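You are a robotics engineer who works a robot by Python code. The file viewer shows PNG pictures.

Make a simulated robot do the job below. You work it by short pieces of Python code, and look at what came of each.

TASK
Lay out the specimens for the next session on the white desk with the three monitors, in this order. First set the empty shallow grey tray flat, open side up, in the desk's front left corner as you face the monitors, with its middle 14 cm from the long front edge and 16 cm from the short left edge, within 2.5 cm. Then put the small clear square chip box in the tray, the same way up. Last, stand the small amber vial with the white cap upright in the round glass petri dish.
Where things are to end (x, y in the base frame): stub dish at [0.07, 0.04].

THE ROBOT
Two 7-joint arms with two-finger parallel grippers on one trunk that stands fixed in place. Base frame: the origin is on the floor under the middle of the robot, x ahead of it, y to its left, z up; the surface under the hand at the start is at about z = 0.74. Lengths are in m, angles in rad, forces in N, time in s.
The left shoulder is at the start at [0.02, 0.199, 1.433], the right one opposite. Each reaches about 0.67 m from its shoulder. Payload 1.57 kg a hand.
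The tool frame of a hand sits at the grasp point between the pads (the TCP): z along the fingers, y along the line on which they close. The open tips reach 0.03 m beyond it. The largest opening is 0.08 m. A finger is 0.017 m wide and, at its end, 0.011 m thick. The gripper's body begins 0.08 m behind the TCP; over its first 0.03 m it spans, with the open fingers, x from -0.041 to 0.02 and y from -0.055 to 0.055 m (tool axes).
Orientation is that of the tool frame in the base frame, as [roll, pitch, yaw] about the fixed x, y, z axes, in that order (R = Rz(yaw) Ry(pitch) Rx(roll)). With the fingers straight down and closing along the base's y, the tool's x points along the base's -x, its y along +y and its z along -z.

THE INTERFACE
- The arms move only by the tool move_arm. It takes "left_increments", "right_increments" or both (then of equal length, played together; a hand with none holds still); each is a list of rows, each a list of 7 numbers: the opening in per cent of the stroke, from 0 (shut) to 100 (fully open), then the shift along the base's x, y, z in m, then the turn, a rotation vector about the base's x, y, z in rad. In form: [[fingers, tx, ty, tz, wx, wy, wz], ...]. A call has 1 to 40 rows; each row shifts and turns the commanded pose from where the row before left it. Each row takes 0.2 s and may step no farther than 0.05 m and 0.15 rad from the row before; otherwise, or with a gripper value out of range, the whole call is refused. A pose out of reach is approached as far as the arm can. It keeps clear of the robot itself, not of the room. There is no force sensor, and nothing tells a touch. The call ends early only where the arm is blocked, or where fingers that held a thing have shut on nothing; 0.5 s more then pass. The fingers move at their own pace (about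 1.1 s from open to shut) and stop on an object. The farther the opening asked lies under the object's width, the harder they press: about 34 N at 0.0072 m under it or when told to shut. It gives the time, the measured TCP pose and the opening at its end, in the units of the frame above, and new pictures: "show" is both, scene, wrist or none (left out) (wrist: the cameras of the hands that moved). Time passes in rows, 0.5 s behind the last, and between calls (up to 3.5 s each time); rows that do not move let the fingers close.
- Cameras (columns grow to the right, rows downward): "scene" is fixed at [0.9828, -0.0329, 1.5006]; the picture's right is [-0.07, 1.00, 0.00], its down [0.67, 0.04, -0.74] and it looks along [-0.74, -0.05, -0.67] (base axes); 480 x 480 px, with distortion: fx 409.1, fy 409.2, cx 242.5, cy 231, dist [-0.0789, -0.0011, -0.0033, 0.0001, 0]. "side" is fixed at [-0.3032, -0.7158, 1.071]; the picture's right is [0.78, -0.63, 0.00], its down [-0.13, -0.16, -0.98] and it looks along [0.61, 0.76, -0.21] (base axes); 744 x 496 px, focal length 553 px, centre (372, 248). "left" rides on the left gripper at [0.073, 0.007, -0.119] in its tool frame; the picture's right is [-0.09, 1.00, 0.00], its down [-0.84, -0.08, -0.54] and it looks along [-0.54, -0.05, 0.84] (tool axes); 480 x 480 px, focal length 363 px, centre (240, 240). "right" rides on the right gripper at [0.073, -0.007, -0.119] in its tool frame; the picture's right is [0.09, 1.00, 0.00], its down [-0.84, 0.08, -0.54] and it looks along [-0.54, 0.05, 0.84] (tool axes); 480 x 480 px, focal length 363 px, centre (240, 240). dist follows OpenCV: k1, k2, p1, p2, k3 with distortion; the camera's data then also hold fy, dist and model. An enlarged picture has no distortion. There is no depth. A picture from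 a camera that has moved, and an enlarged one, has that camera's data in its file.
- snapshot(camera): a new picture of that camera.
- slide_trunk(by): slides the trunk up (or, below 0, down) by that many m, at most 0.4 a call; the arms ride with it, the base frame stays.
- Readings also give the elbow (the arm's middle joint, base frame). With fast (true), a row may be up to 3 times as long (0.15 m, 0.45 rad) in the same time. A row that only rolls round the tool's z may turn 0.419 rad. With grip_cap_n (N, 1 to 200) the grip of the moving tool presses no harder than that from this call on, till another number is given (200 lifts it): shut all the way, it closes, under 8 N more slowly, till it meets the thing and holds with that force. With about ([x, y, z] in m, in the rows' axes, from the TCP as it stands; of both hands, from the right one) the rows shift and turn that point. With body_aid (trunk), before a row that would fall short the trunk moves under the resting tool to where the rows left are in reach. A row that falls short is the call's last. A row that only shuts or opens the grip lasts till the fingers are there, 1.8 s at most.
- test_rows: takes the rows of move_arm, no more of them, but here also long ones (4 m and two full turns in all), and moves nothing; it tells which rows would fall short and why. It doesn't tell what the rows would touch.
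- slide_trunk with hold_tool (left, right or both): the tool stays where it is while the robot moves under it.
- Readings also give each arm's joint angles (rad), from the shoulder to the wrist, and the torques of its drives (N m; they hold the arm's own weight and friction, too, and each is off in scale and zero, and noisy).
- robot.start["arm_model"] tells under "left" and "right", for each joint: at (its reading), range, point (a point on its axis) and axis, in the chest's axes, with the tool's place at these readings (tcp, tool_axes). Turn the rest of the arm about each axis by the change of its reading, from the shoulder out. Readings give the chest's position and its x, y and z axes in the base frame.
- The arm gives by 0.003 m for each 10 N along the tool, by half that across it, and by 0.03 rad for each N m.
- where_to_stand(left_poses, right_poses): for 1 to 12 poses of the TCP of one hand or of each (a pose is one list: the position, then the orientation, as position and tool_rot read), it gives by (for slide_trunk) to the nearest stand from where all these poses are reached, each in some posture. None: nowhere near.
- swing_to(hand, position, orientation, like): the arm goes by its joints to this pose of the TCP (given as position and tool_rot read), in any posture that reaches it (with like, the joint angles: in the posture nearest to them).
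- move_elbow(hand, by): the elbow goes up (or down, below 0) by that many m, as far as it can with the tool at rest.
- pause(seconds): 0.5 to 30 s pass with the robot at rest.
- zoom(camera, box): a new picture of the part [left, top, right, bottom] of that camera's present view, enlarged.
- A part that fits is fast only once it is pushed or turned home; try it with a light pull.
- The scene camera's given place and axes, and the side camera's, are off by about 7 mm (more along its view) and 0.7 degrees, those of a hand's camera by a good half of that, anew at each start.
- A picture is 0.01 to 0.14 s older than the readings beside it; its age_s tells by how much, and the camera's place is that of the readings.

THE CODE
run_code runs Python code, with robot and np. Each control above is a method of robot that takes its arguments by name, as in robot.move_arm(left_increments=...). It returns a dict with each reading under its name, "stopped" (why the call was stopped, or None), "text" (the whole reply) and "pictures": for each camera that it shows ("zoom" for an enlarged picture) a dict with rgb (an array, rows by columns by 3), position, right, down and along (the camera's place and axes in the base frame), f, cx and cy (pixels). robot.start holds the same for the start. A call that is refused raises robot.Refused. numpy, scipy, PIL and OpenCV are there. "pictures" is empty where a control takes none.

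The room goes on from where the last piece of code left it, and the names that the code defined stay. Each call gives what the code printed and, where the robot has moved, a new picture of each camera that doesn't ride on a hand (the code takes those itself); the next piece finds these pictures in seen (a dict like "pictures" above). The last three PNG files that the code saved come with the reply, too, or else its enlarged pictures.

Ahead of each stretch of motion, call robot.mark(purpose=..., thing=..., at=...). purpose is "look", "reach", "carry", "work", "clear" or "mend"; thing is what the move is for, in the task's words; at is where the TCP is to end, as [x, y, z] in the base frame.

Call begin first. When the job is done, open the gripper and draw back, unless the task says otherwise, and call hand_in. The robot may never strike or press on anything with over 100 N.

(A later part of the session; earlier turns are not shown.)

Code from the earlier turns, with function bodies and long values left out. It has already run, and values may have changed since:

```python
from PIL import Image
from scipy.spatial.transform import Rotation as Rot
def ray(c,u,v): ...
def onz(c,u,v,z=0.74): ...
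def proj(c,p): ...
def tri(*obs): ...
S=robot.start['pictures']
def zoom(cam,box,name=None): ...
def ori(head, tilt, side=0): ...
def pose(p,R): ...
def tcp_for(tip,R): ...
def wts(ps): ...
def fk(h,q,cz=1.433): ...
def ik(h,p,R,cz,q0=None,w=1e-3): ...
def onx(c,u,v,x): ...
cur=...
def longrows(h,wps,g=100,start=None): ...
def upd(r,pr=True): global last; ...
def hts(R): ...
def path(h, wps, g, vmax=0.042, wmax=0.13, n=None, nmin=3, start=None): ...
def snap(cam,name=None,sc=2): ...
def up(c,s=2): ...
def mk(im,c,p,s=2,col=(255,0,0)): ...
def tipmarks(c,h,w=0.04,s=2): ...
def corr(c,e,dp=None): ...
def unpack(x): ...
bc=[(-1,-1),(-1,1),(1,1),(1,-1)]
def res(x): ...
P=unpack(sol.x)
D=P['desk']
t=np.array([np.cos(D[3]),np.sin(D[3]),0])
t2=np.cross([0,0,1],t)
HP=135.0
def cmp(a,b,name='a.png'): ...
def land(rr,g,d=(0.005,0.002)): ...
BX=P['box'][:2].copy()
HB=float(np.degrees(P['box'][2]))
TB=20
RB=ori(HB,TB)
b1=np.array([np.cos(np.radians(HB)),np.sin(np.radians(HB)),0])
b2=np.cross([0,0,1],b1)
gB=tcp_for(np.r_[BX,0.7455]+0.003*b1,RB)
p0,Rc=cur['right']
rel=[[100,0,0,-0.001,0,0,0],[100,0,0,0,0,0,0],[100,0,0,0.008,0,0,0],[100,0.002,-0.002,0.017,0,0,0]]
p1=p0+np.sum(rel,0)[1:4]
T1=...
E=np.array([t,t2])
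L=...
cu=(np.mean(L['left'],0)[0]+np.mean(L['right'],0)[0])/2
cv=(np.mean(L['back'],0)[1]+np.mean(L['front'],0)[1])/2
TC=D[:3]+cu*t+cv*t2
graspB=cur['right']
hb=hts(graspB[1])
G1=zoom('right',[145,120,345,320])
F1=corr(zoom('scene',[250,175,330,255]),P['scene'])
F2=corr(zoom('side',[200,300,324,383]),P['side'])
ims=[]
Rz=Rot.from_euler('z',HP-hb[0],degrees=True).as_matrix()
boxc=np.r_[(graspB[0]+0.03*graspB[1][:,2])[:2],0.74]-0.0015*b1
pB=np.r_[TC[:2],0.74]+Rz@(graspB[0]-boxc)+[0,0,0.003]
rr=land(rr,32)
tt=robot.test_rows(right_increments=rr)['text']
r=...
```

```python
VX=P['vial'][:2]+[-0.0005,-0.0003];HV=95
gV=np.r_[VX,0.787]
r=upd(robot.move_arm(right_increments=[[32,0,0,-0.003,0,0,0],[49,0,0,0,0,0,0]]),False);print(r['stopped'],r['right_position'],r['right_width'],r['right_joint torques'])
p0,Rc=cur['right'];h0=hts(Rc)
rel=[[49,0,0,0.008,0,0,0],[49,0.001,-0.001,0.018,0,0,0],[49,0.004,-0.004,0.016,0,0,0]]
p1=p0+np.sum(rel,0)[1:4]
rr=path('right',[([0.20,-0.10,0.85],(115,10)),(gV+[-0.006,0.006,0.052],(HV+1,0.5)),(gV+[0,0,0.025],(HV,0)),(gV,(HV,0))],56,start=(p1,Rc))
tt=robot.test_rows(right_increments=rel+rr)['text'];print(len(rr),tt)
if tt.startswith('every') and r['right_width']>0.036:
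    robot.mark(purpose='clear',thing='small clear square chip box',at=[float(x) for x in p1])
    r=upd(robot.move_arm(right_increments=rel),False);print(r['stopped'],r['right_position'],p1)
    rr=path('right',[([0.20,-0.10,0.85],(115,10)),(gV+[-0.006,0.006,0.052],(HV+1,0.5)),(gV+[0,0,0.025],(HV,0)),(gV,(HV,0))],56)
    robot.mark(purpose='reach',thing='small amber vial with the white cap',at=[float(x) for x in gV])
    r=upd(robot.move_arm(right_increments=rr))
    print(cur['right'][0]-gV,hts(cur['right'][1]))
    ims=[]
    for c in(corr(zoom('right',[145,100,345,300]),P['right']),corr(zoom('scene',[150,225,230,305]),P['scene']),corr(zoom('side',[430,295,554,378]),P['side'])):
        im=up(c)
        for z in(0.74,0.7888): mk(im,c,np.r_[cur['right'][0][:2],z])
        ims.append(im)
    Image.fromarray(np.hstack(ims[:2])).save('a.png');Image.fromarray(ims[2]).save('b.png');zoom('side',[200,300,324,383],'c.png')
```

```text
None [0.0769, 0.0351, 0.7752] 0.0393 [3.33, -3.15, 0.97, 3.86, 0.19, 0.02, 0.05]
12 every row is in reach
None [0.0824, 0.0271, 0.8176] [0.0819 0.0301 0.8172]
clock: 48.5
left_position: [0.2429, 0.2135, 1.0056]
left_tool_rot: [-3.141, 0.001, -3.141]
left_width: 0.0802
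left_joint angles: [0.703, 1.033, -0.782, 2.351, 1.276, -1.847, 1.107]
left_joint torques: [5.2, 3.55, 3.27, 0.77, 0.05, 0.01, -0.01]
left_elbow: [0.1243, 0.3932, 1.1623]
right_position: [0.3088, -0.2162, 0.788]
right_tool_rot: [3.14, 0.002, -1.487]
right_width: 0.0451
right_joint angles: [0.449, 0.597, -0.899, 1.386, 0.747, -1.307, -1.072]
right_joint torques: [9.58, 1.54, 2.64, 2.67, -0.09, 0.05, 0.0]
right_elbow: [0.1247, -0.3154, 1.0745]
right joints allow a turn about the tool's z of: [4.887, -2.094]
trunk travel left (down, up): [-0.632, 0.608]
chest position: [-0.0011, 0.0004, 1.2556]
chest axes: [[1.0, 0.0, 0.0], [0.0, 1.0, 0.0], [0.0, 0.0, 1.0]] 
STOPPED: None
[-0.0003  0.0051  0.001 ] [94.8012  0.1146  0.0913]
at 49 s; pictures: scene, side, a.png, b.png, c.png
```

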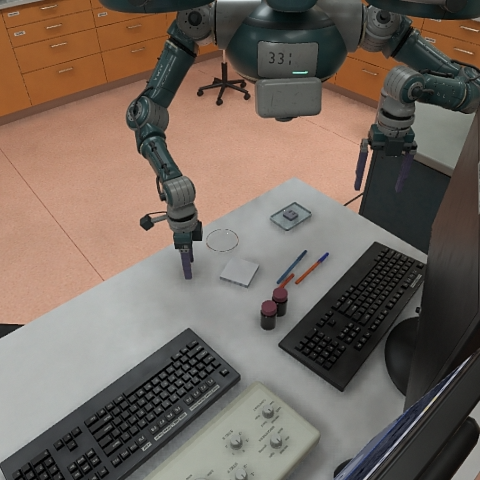

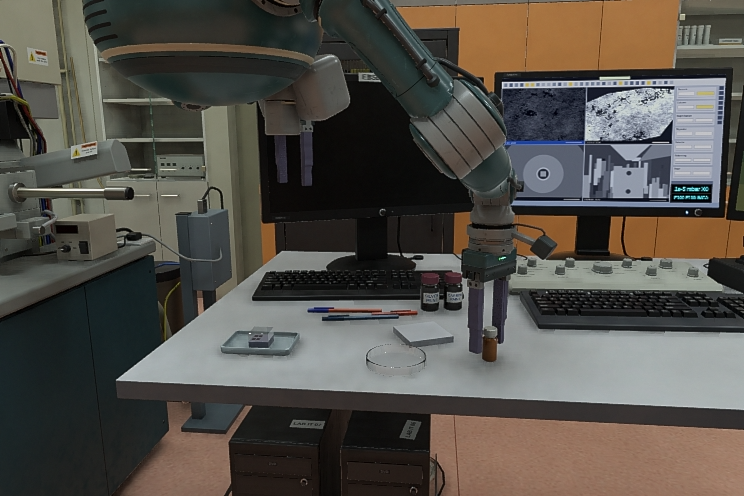

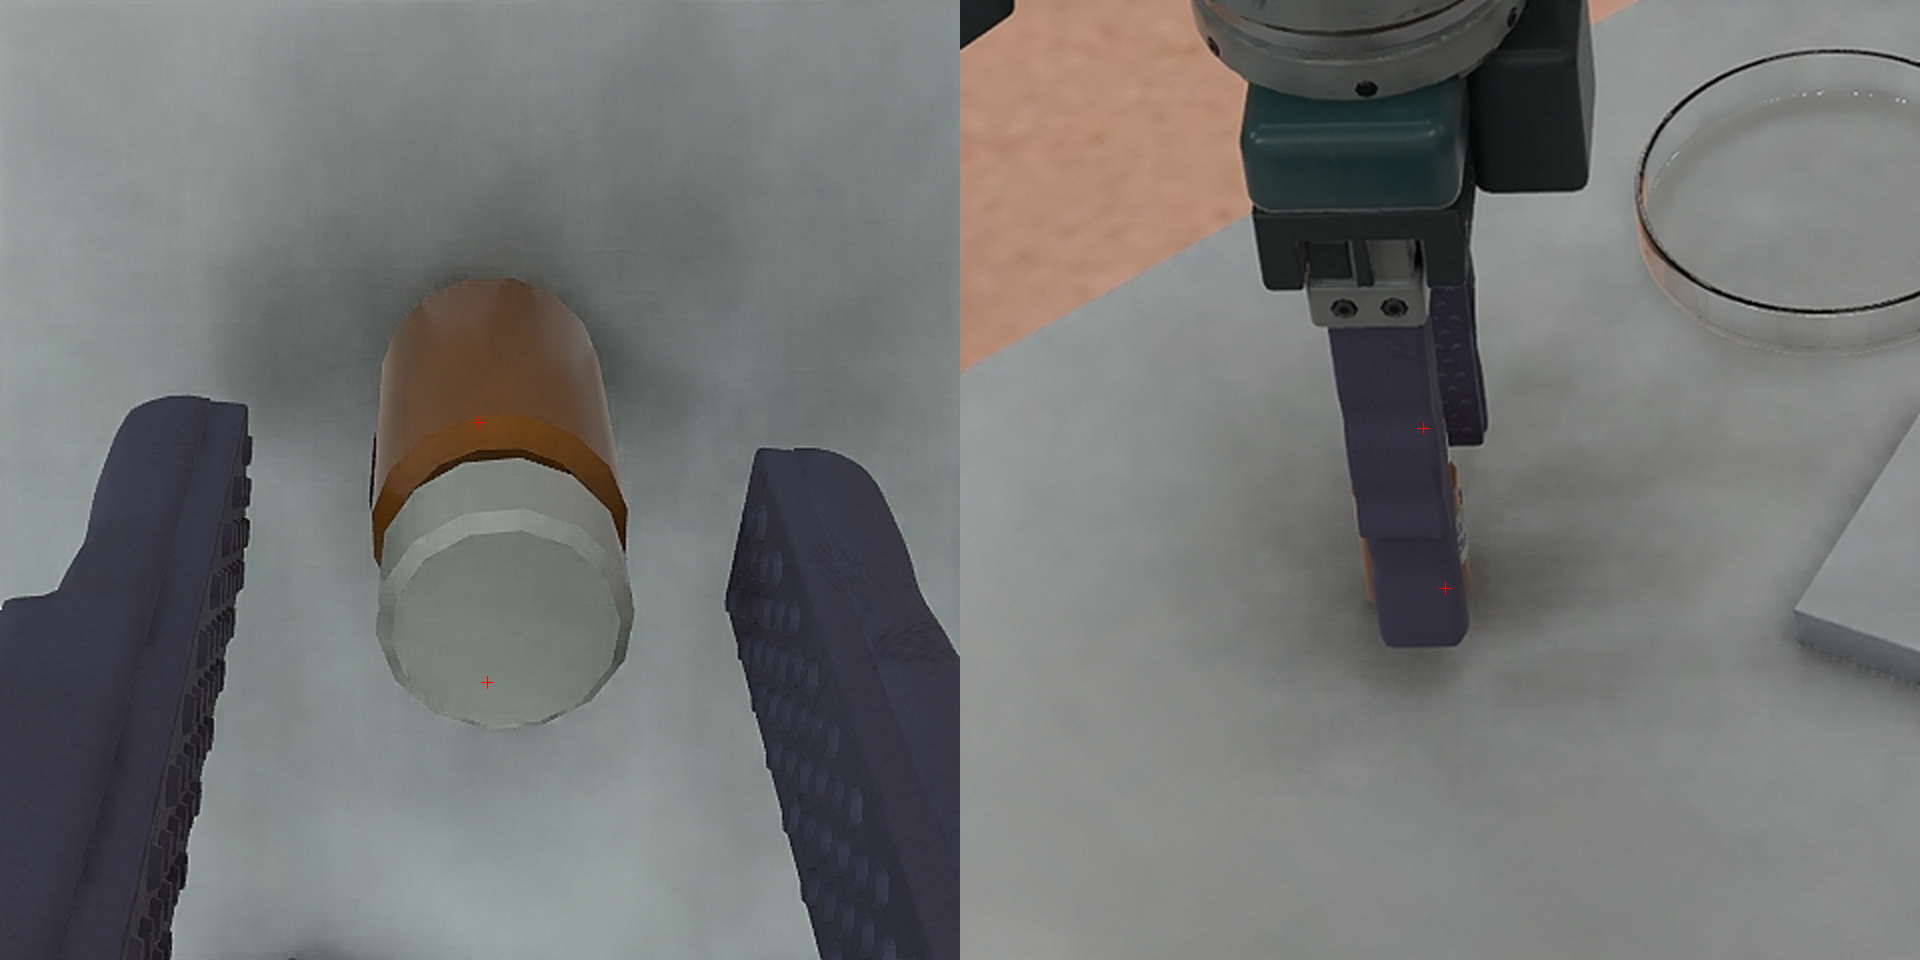

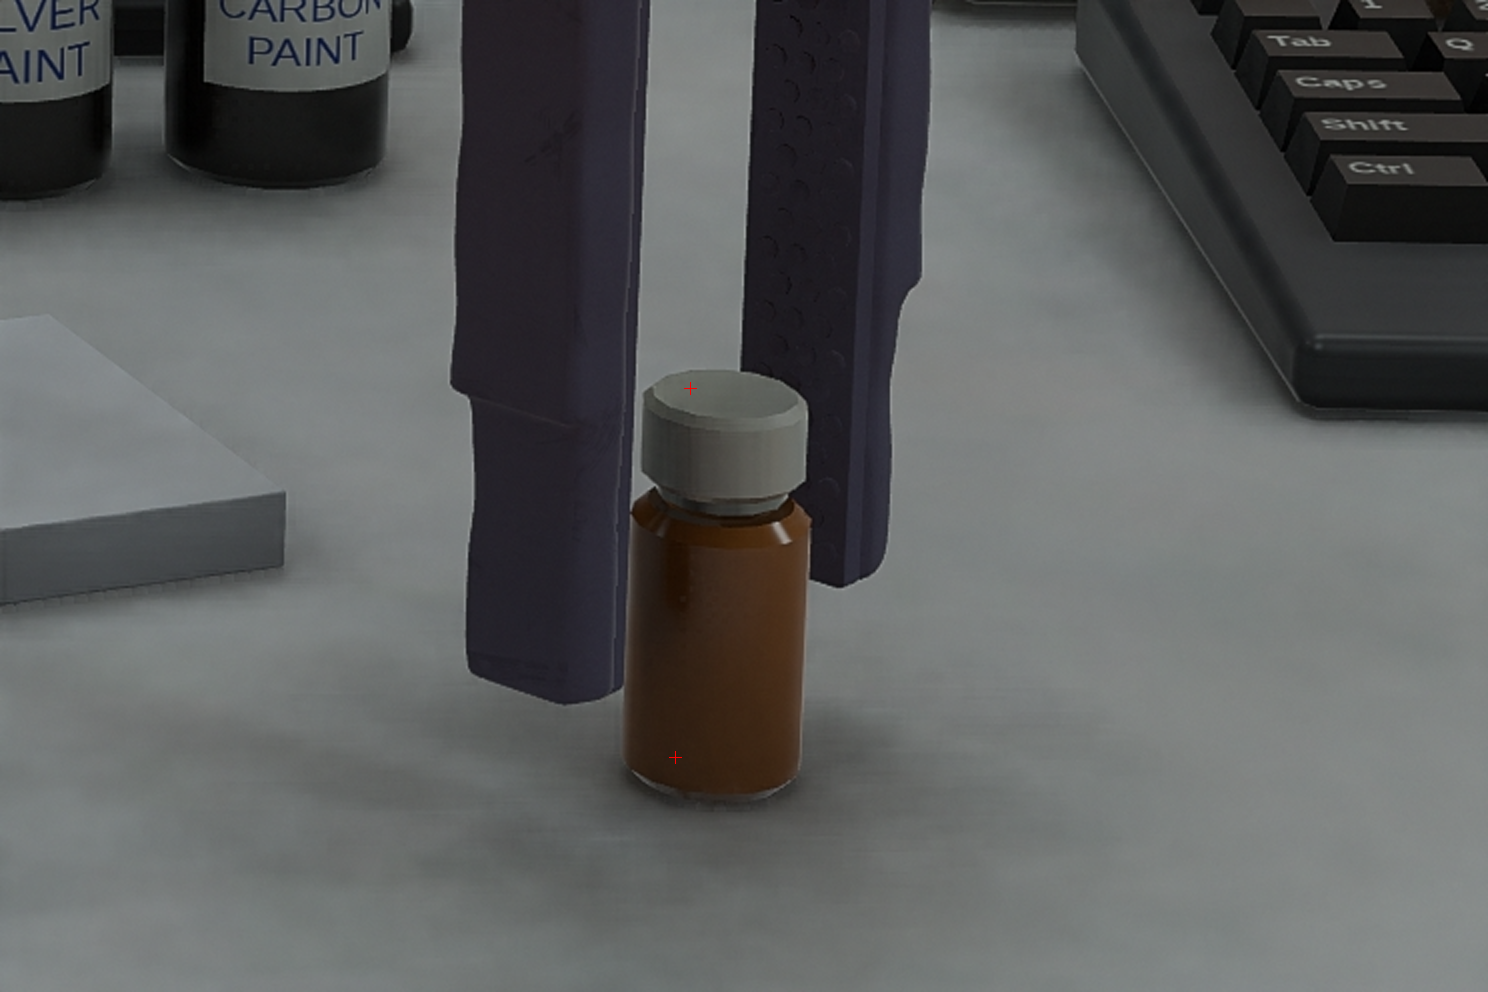

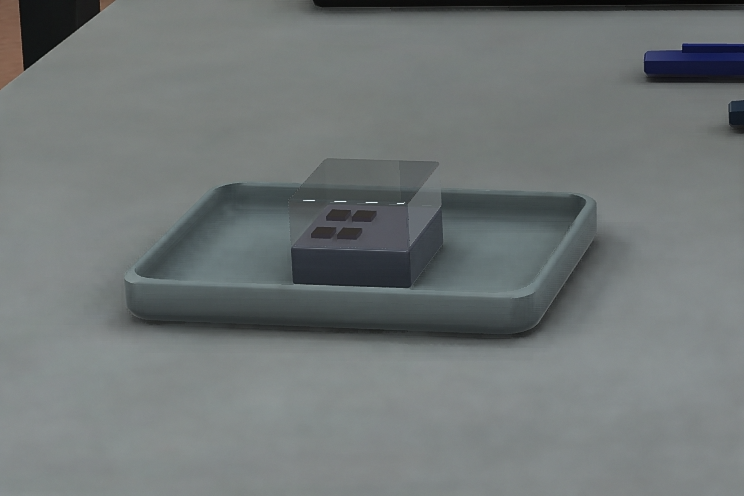

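```python
r=upd(robot.move_arm(right_increments=[[45,-0.0006,-0.0035,-0.0015,0,0,0],[38,-0.0003,-0.0015,-0.0005,0,0,0],[20,0,0,0,0,0,0]]),False);print(r['stopped'],r['right_position'],r['right_width'])
graspV=cur['right'];hv=hts(graspV[1]);print(hv)
G1=corr(zoom('right',[145,100,345,300]),P['right']);ims=[]
for c in(G1,corr(zoom('scene',[165,210,255,300]),P['scene']),corr(zoom('side',[355,290,535,410]),P['side'])):
    im=up(c)
    for z in(0.74,0.7888): mk(im,c,np.r_[cur['right'][0][:2],z])
    for a_ in np.arange(8)*np.pi/4: mk(im,c,P['dish'][:3]+P['dish'][3]*np.array([np.cos(a_),np.sin(a_),0]))
    ims.append(im)
Image.fromarray(np.hstack(ims[:2])).save('a.png');Image.fromarray(ims[2]).save('b.png')
```

```text
None [0.3079, -0.2208, 0.786] 0.0208
[94.8012  0.1146  0.0913]
at 50 s; pictures: scene, side, a.png, b.png
```

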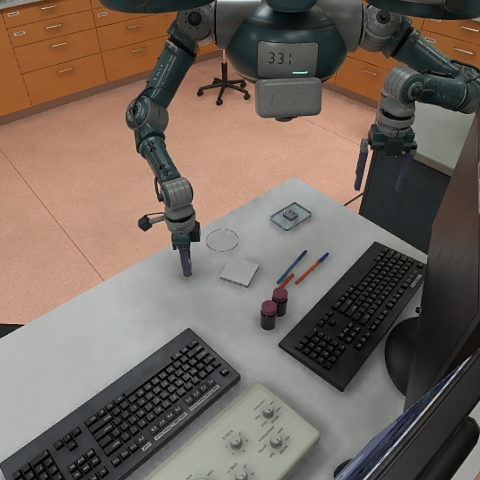

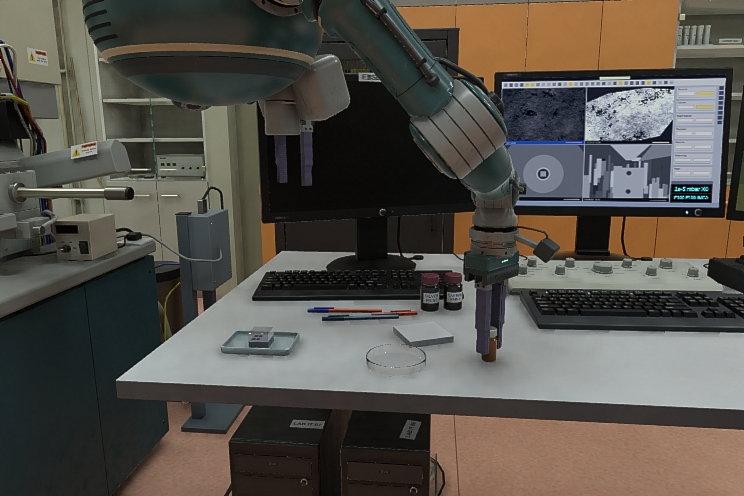

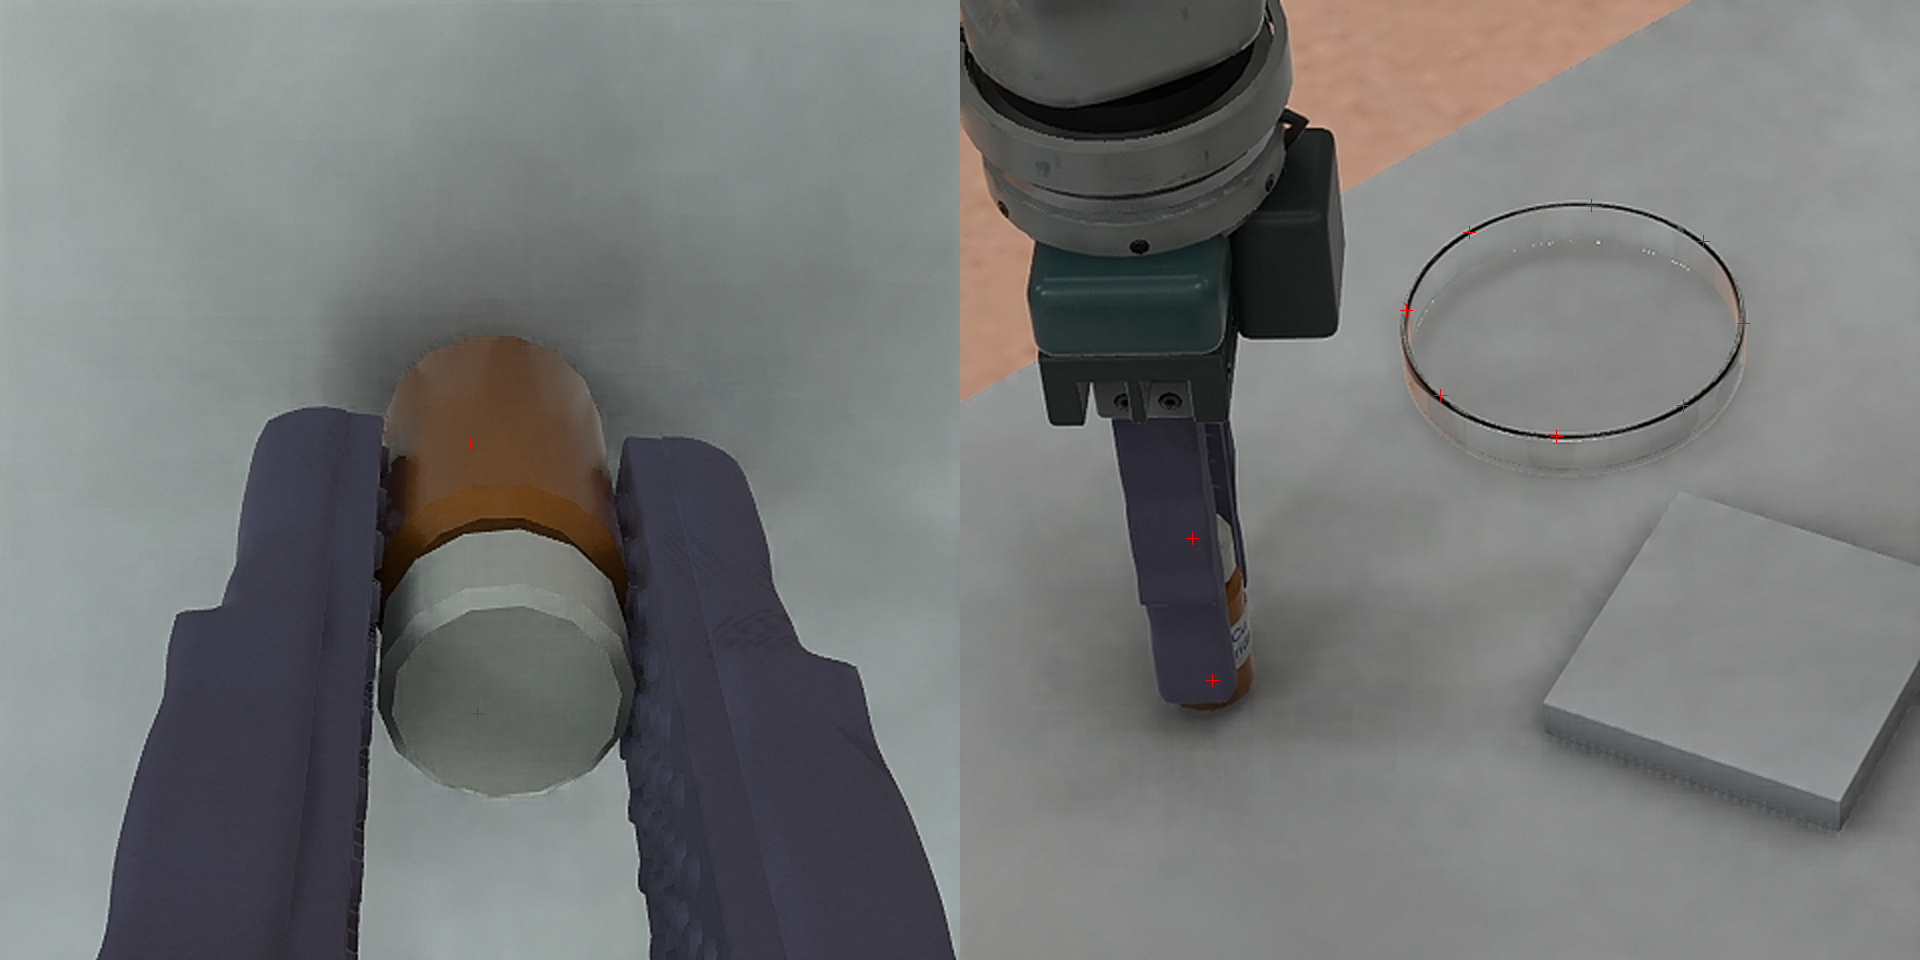

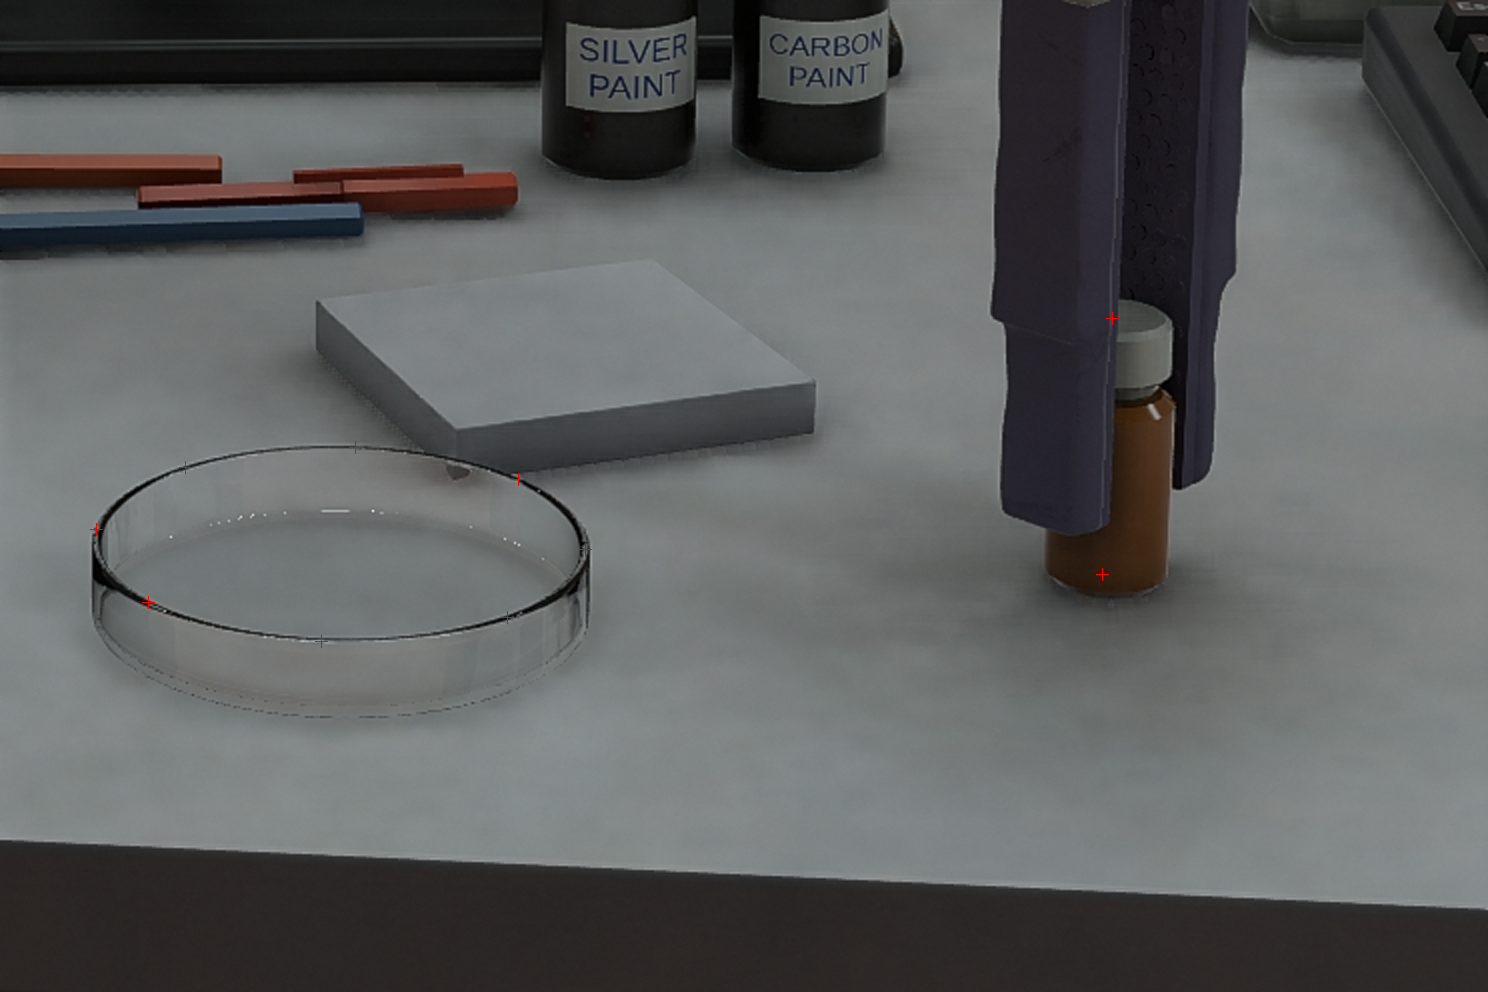

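```python
pV=np.r_[P['dish'][:2],graspV[0][2]+0.002]
o=(hv[0],hv[1],hv[2])
rr=path('right',[(graspV[0]+[-0.004,0.003,0.02],o),((graspV[0]+pV)/2+[0,0,0.04],o),(pV+[0.006,-0.004,0.028],o),(pV+[0,0,0.008],o)],20,vmax=0.03)
rr=land(rr,20)
tt=robot.test_rows(right_increments=rr)['text'];print(len(rr),tt)
if tt.startswith('every'):
    robot.mark(purpose='carry',thing='small amber vial with the white cap',at=[float(x) for x in pV])
    r=upd(robot.move_arm(right_increments=rr))
    print(cur['right'][0]-pV,hts(cur['right'][1]))
    G2=zoom('right',[145,100,345,300]);cmp(G1,G2)
    c=corr(zoom('side',[334,305,458,388]),P['side']);im=up(c)
    for a_ in np.arange(8)*np.pi/4: mk(im,c,np.r_[cur['right'][0][:2],0.742]+0.0105*np.array([np.cos(a_),np.sin(a_),0]))
    Image.fromarray(im).save('b.png')
```

```text
11 every row is in reach
clock: 52.3
left_position: [0.2429, 0.2135, 1.0055]
left_tool_rot: [-3.141, 0.001, -3.141]
left_width: 0.0802
left_joint angles: [0.703, 1.033, -0.782, 2.349, 1.276, -1.847, 1.107]
left_joint torques: [4.92, 3.48, 3.43, 0.77, 0.02, 0.01, 0.01]
left_elbow: [0.1229, 0.3952, 1.1654]
right_position: [0.1902, -0.1488, 0.7891]
right_tool_rot: [3.14, 0.0, -1.487]
right_width: 0.0207
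right_joint angles: [0.147, 0.632, -1.004, 1.887, 0.461, -1.426, -0.661]
right_joint torques: [3.85, 1.75, 1.89, 3.21, -0.07, 0.09, 0.03]
right_elbow: [0.0671, -0.3191, 1.0554]
right joints allow a turn about the tool's z of: [3.316, -3.316]
trunk travel left (down, up): [-0.632, 0.608]
chest position: [-0.0011, 0.0003, 1.2557]
chest axes: [[1.0, 0.0, 0.0], [0.0, 1.0, -0.0001], [0.0, 0.0001, 1.0]] 
STOPPED: None
[-0.0008 -0.0032  0.0011] [94.8012 -0.      0.0913]
at 52 s; pictures: scene, side, a.png, b.png
```

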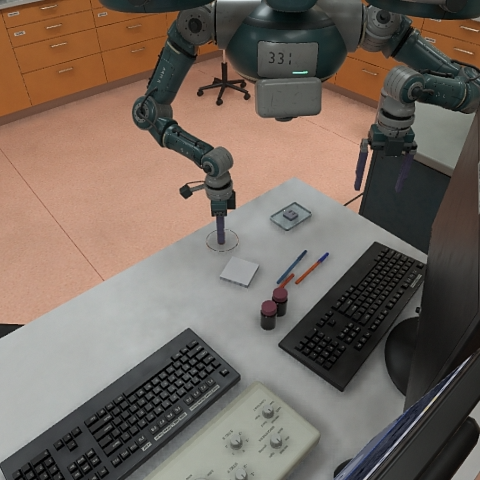

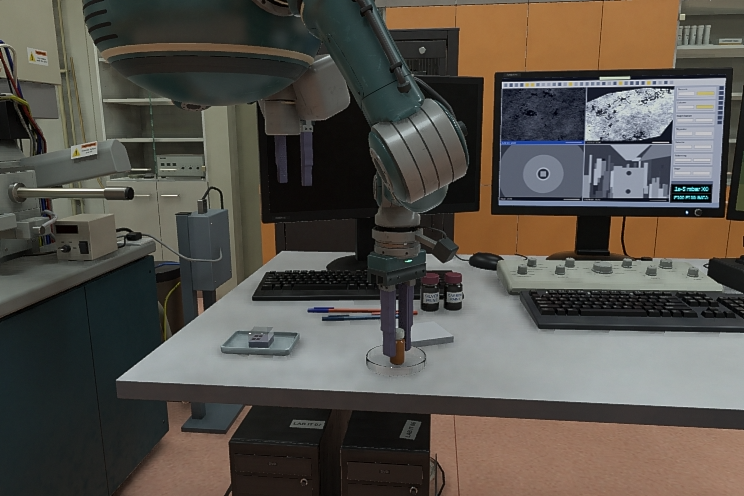

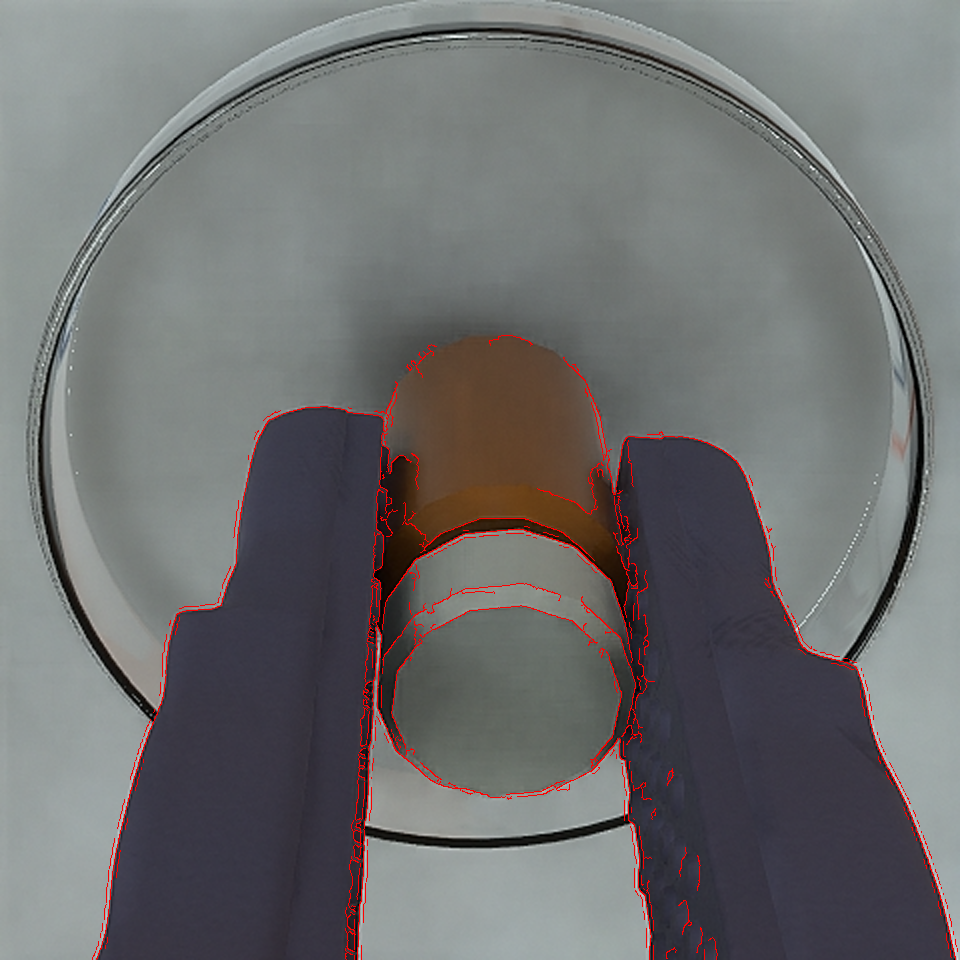

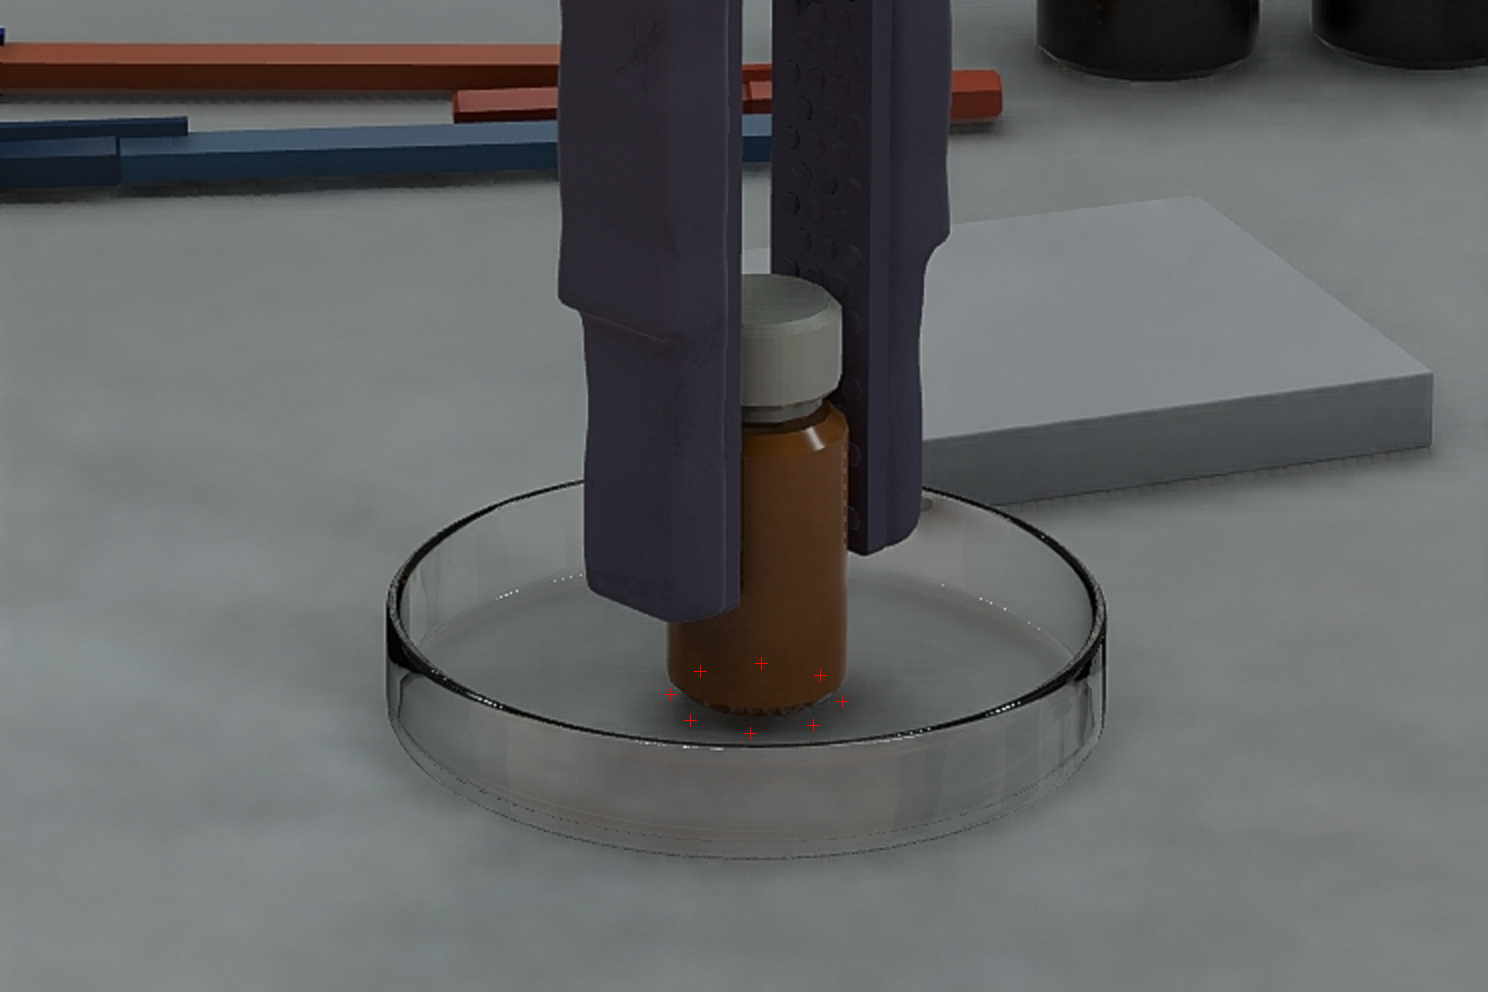

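```python
r=upd(robot.move_arm(right_increments=[[20,0,0,-0.0017,0,0,0],[55,0,0,0,0,0,0]]),False);print(r['stopped'],r['right_position'],r['right_width'])
p0=cur['right'][0];end=p0+[0.02,-0.05,0.13]
rr=path('right',[(p0+[0,0,0.055],o),(end,o)],lambda s:55 if s<0.3 else 100,vmax=0.035)
tt=robot.test_rows(right_increments=rr)['text'];print(len(rr),tt)
if tt.startswith('every') and r['right_width']>0.035:
    robot.mark(purpose='clear',thing='small amber vial with the white cap',at=[float(x) for x in end])
    r=upd(robot.move_arm(right_increments=rr),False);print(r['stopped'],r['right_position'],r['right_width'])
F3=corr(zoom('scene',[190,160,330,300]),P['scene']);im=up(F3)
for i,j in bc: mk(im,F3,np.r_[TC[:2],0.7508]+i*0.0547*t+j*0.0372*t2)
for a_ in np.arange(8)*np.pi/4: mk(im,F3,P['dish'][:3]+P['dish'][3]*np.array([np.cos(a_),np.sin(a_),0]))
Image.fromarray(im).save('a.png')
Image.fromarray(up(zoom('side',[205,265,445,425]))).save('b.png')
now=snap('side');Image.fromarray(np.clip(np.abs(now['rgb'].astype(int)-S['side']['rgb'].astype(int))*3,0,255).astype(np.uint8)).save('c.png')
```

```text
None [0.19, -0.1492, 0.7881] 0.0433
7 every row is in reach
None [0.2124, -0.1978, 0.9185] 0.0795
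at 55 s; pictures: scene, side, a.png, b.png, c.png
```

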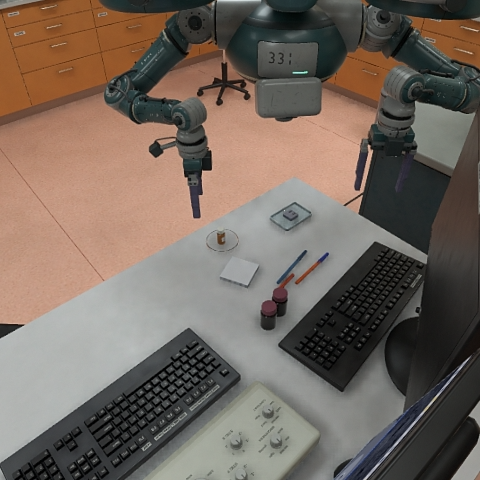

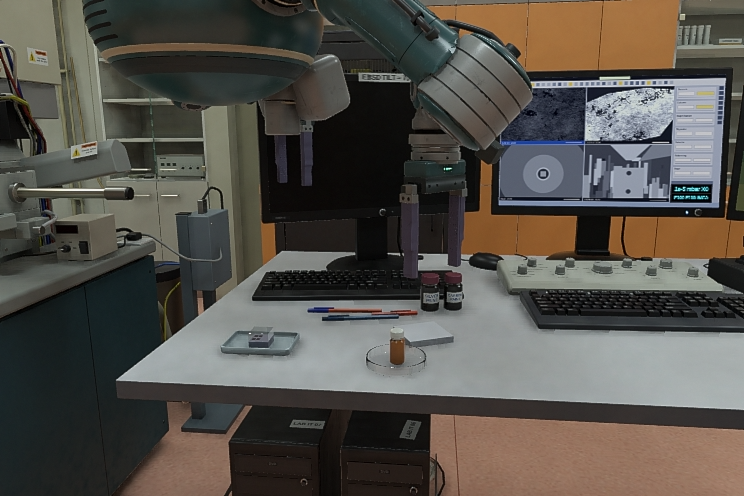

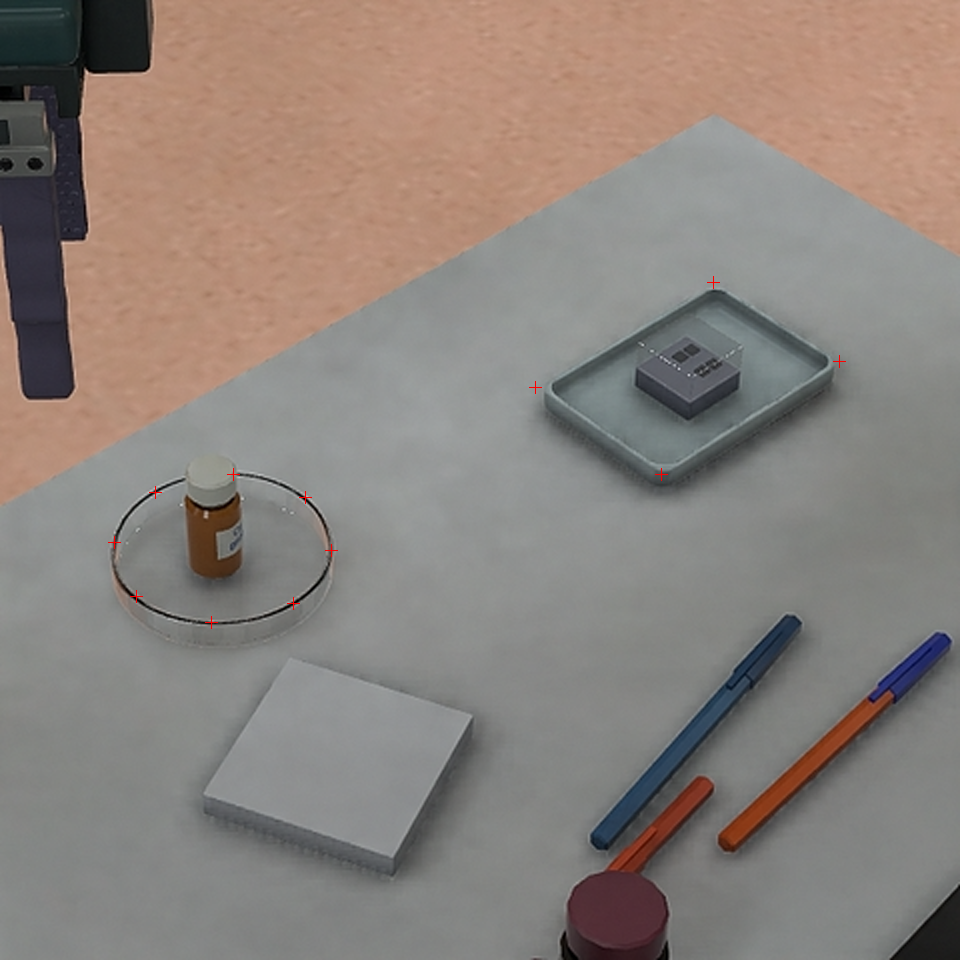

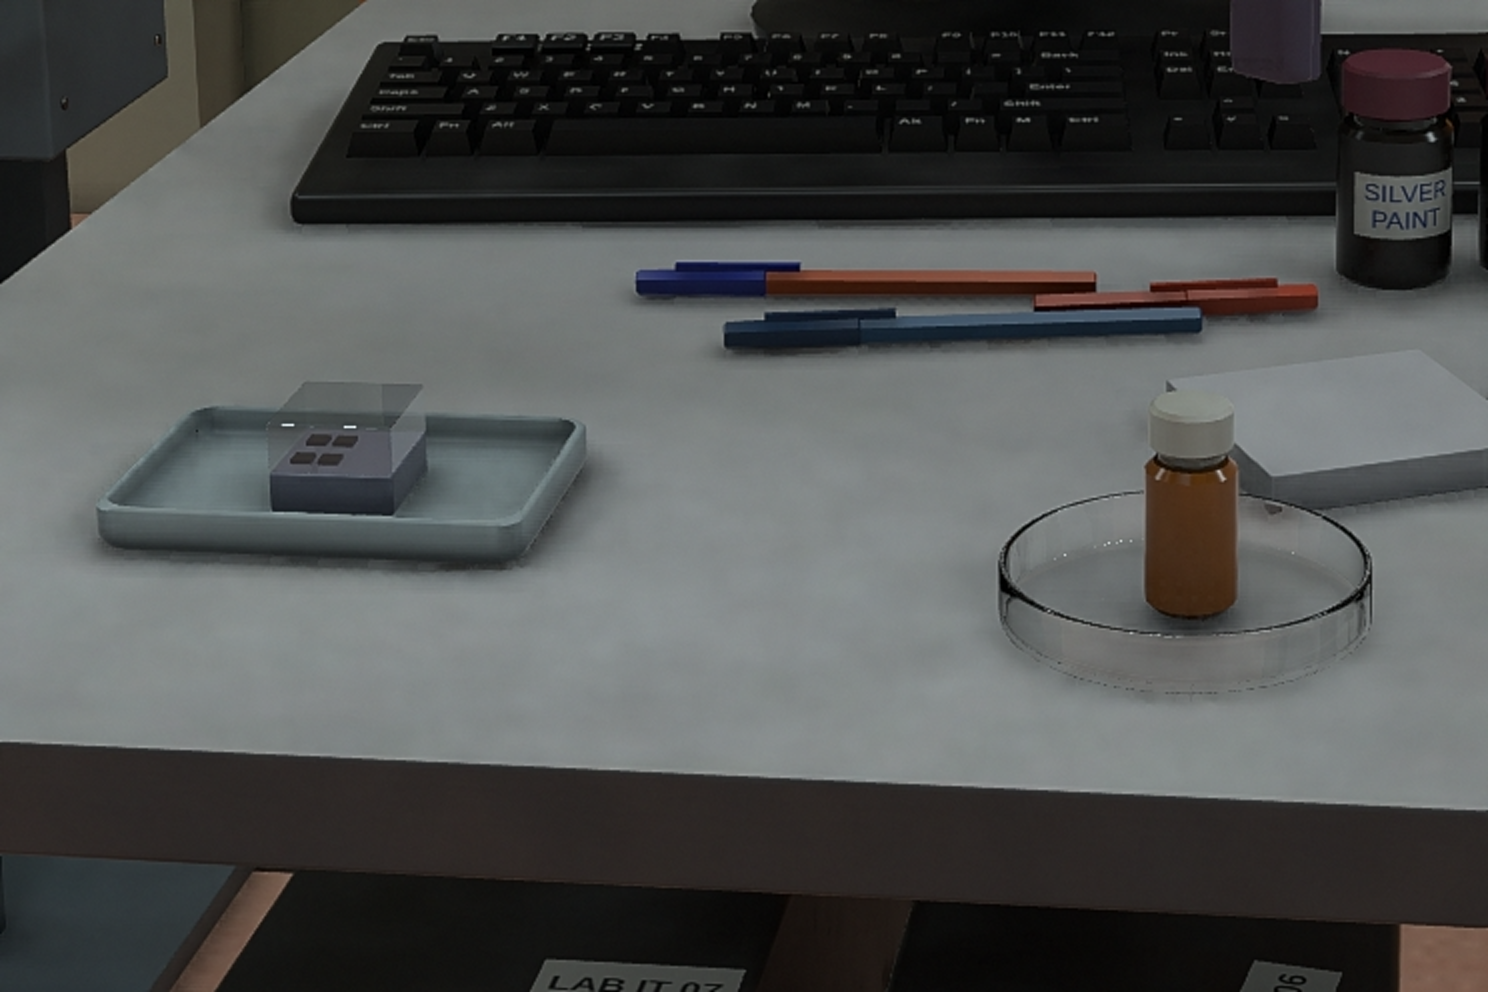

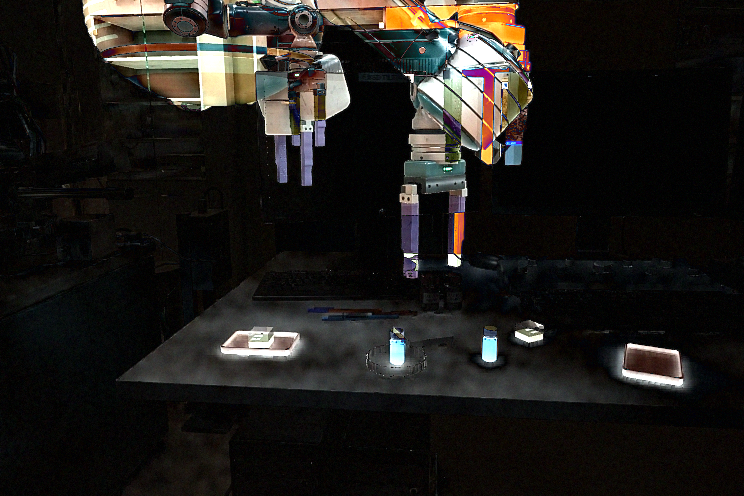

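Request:
hand_in()

```text
Handed in.
```

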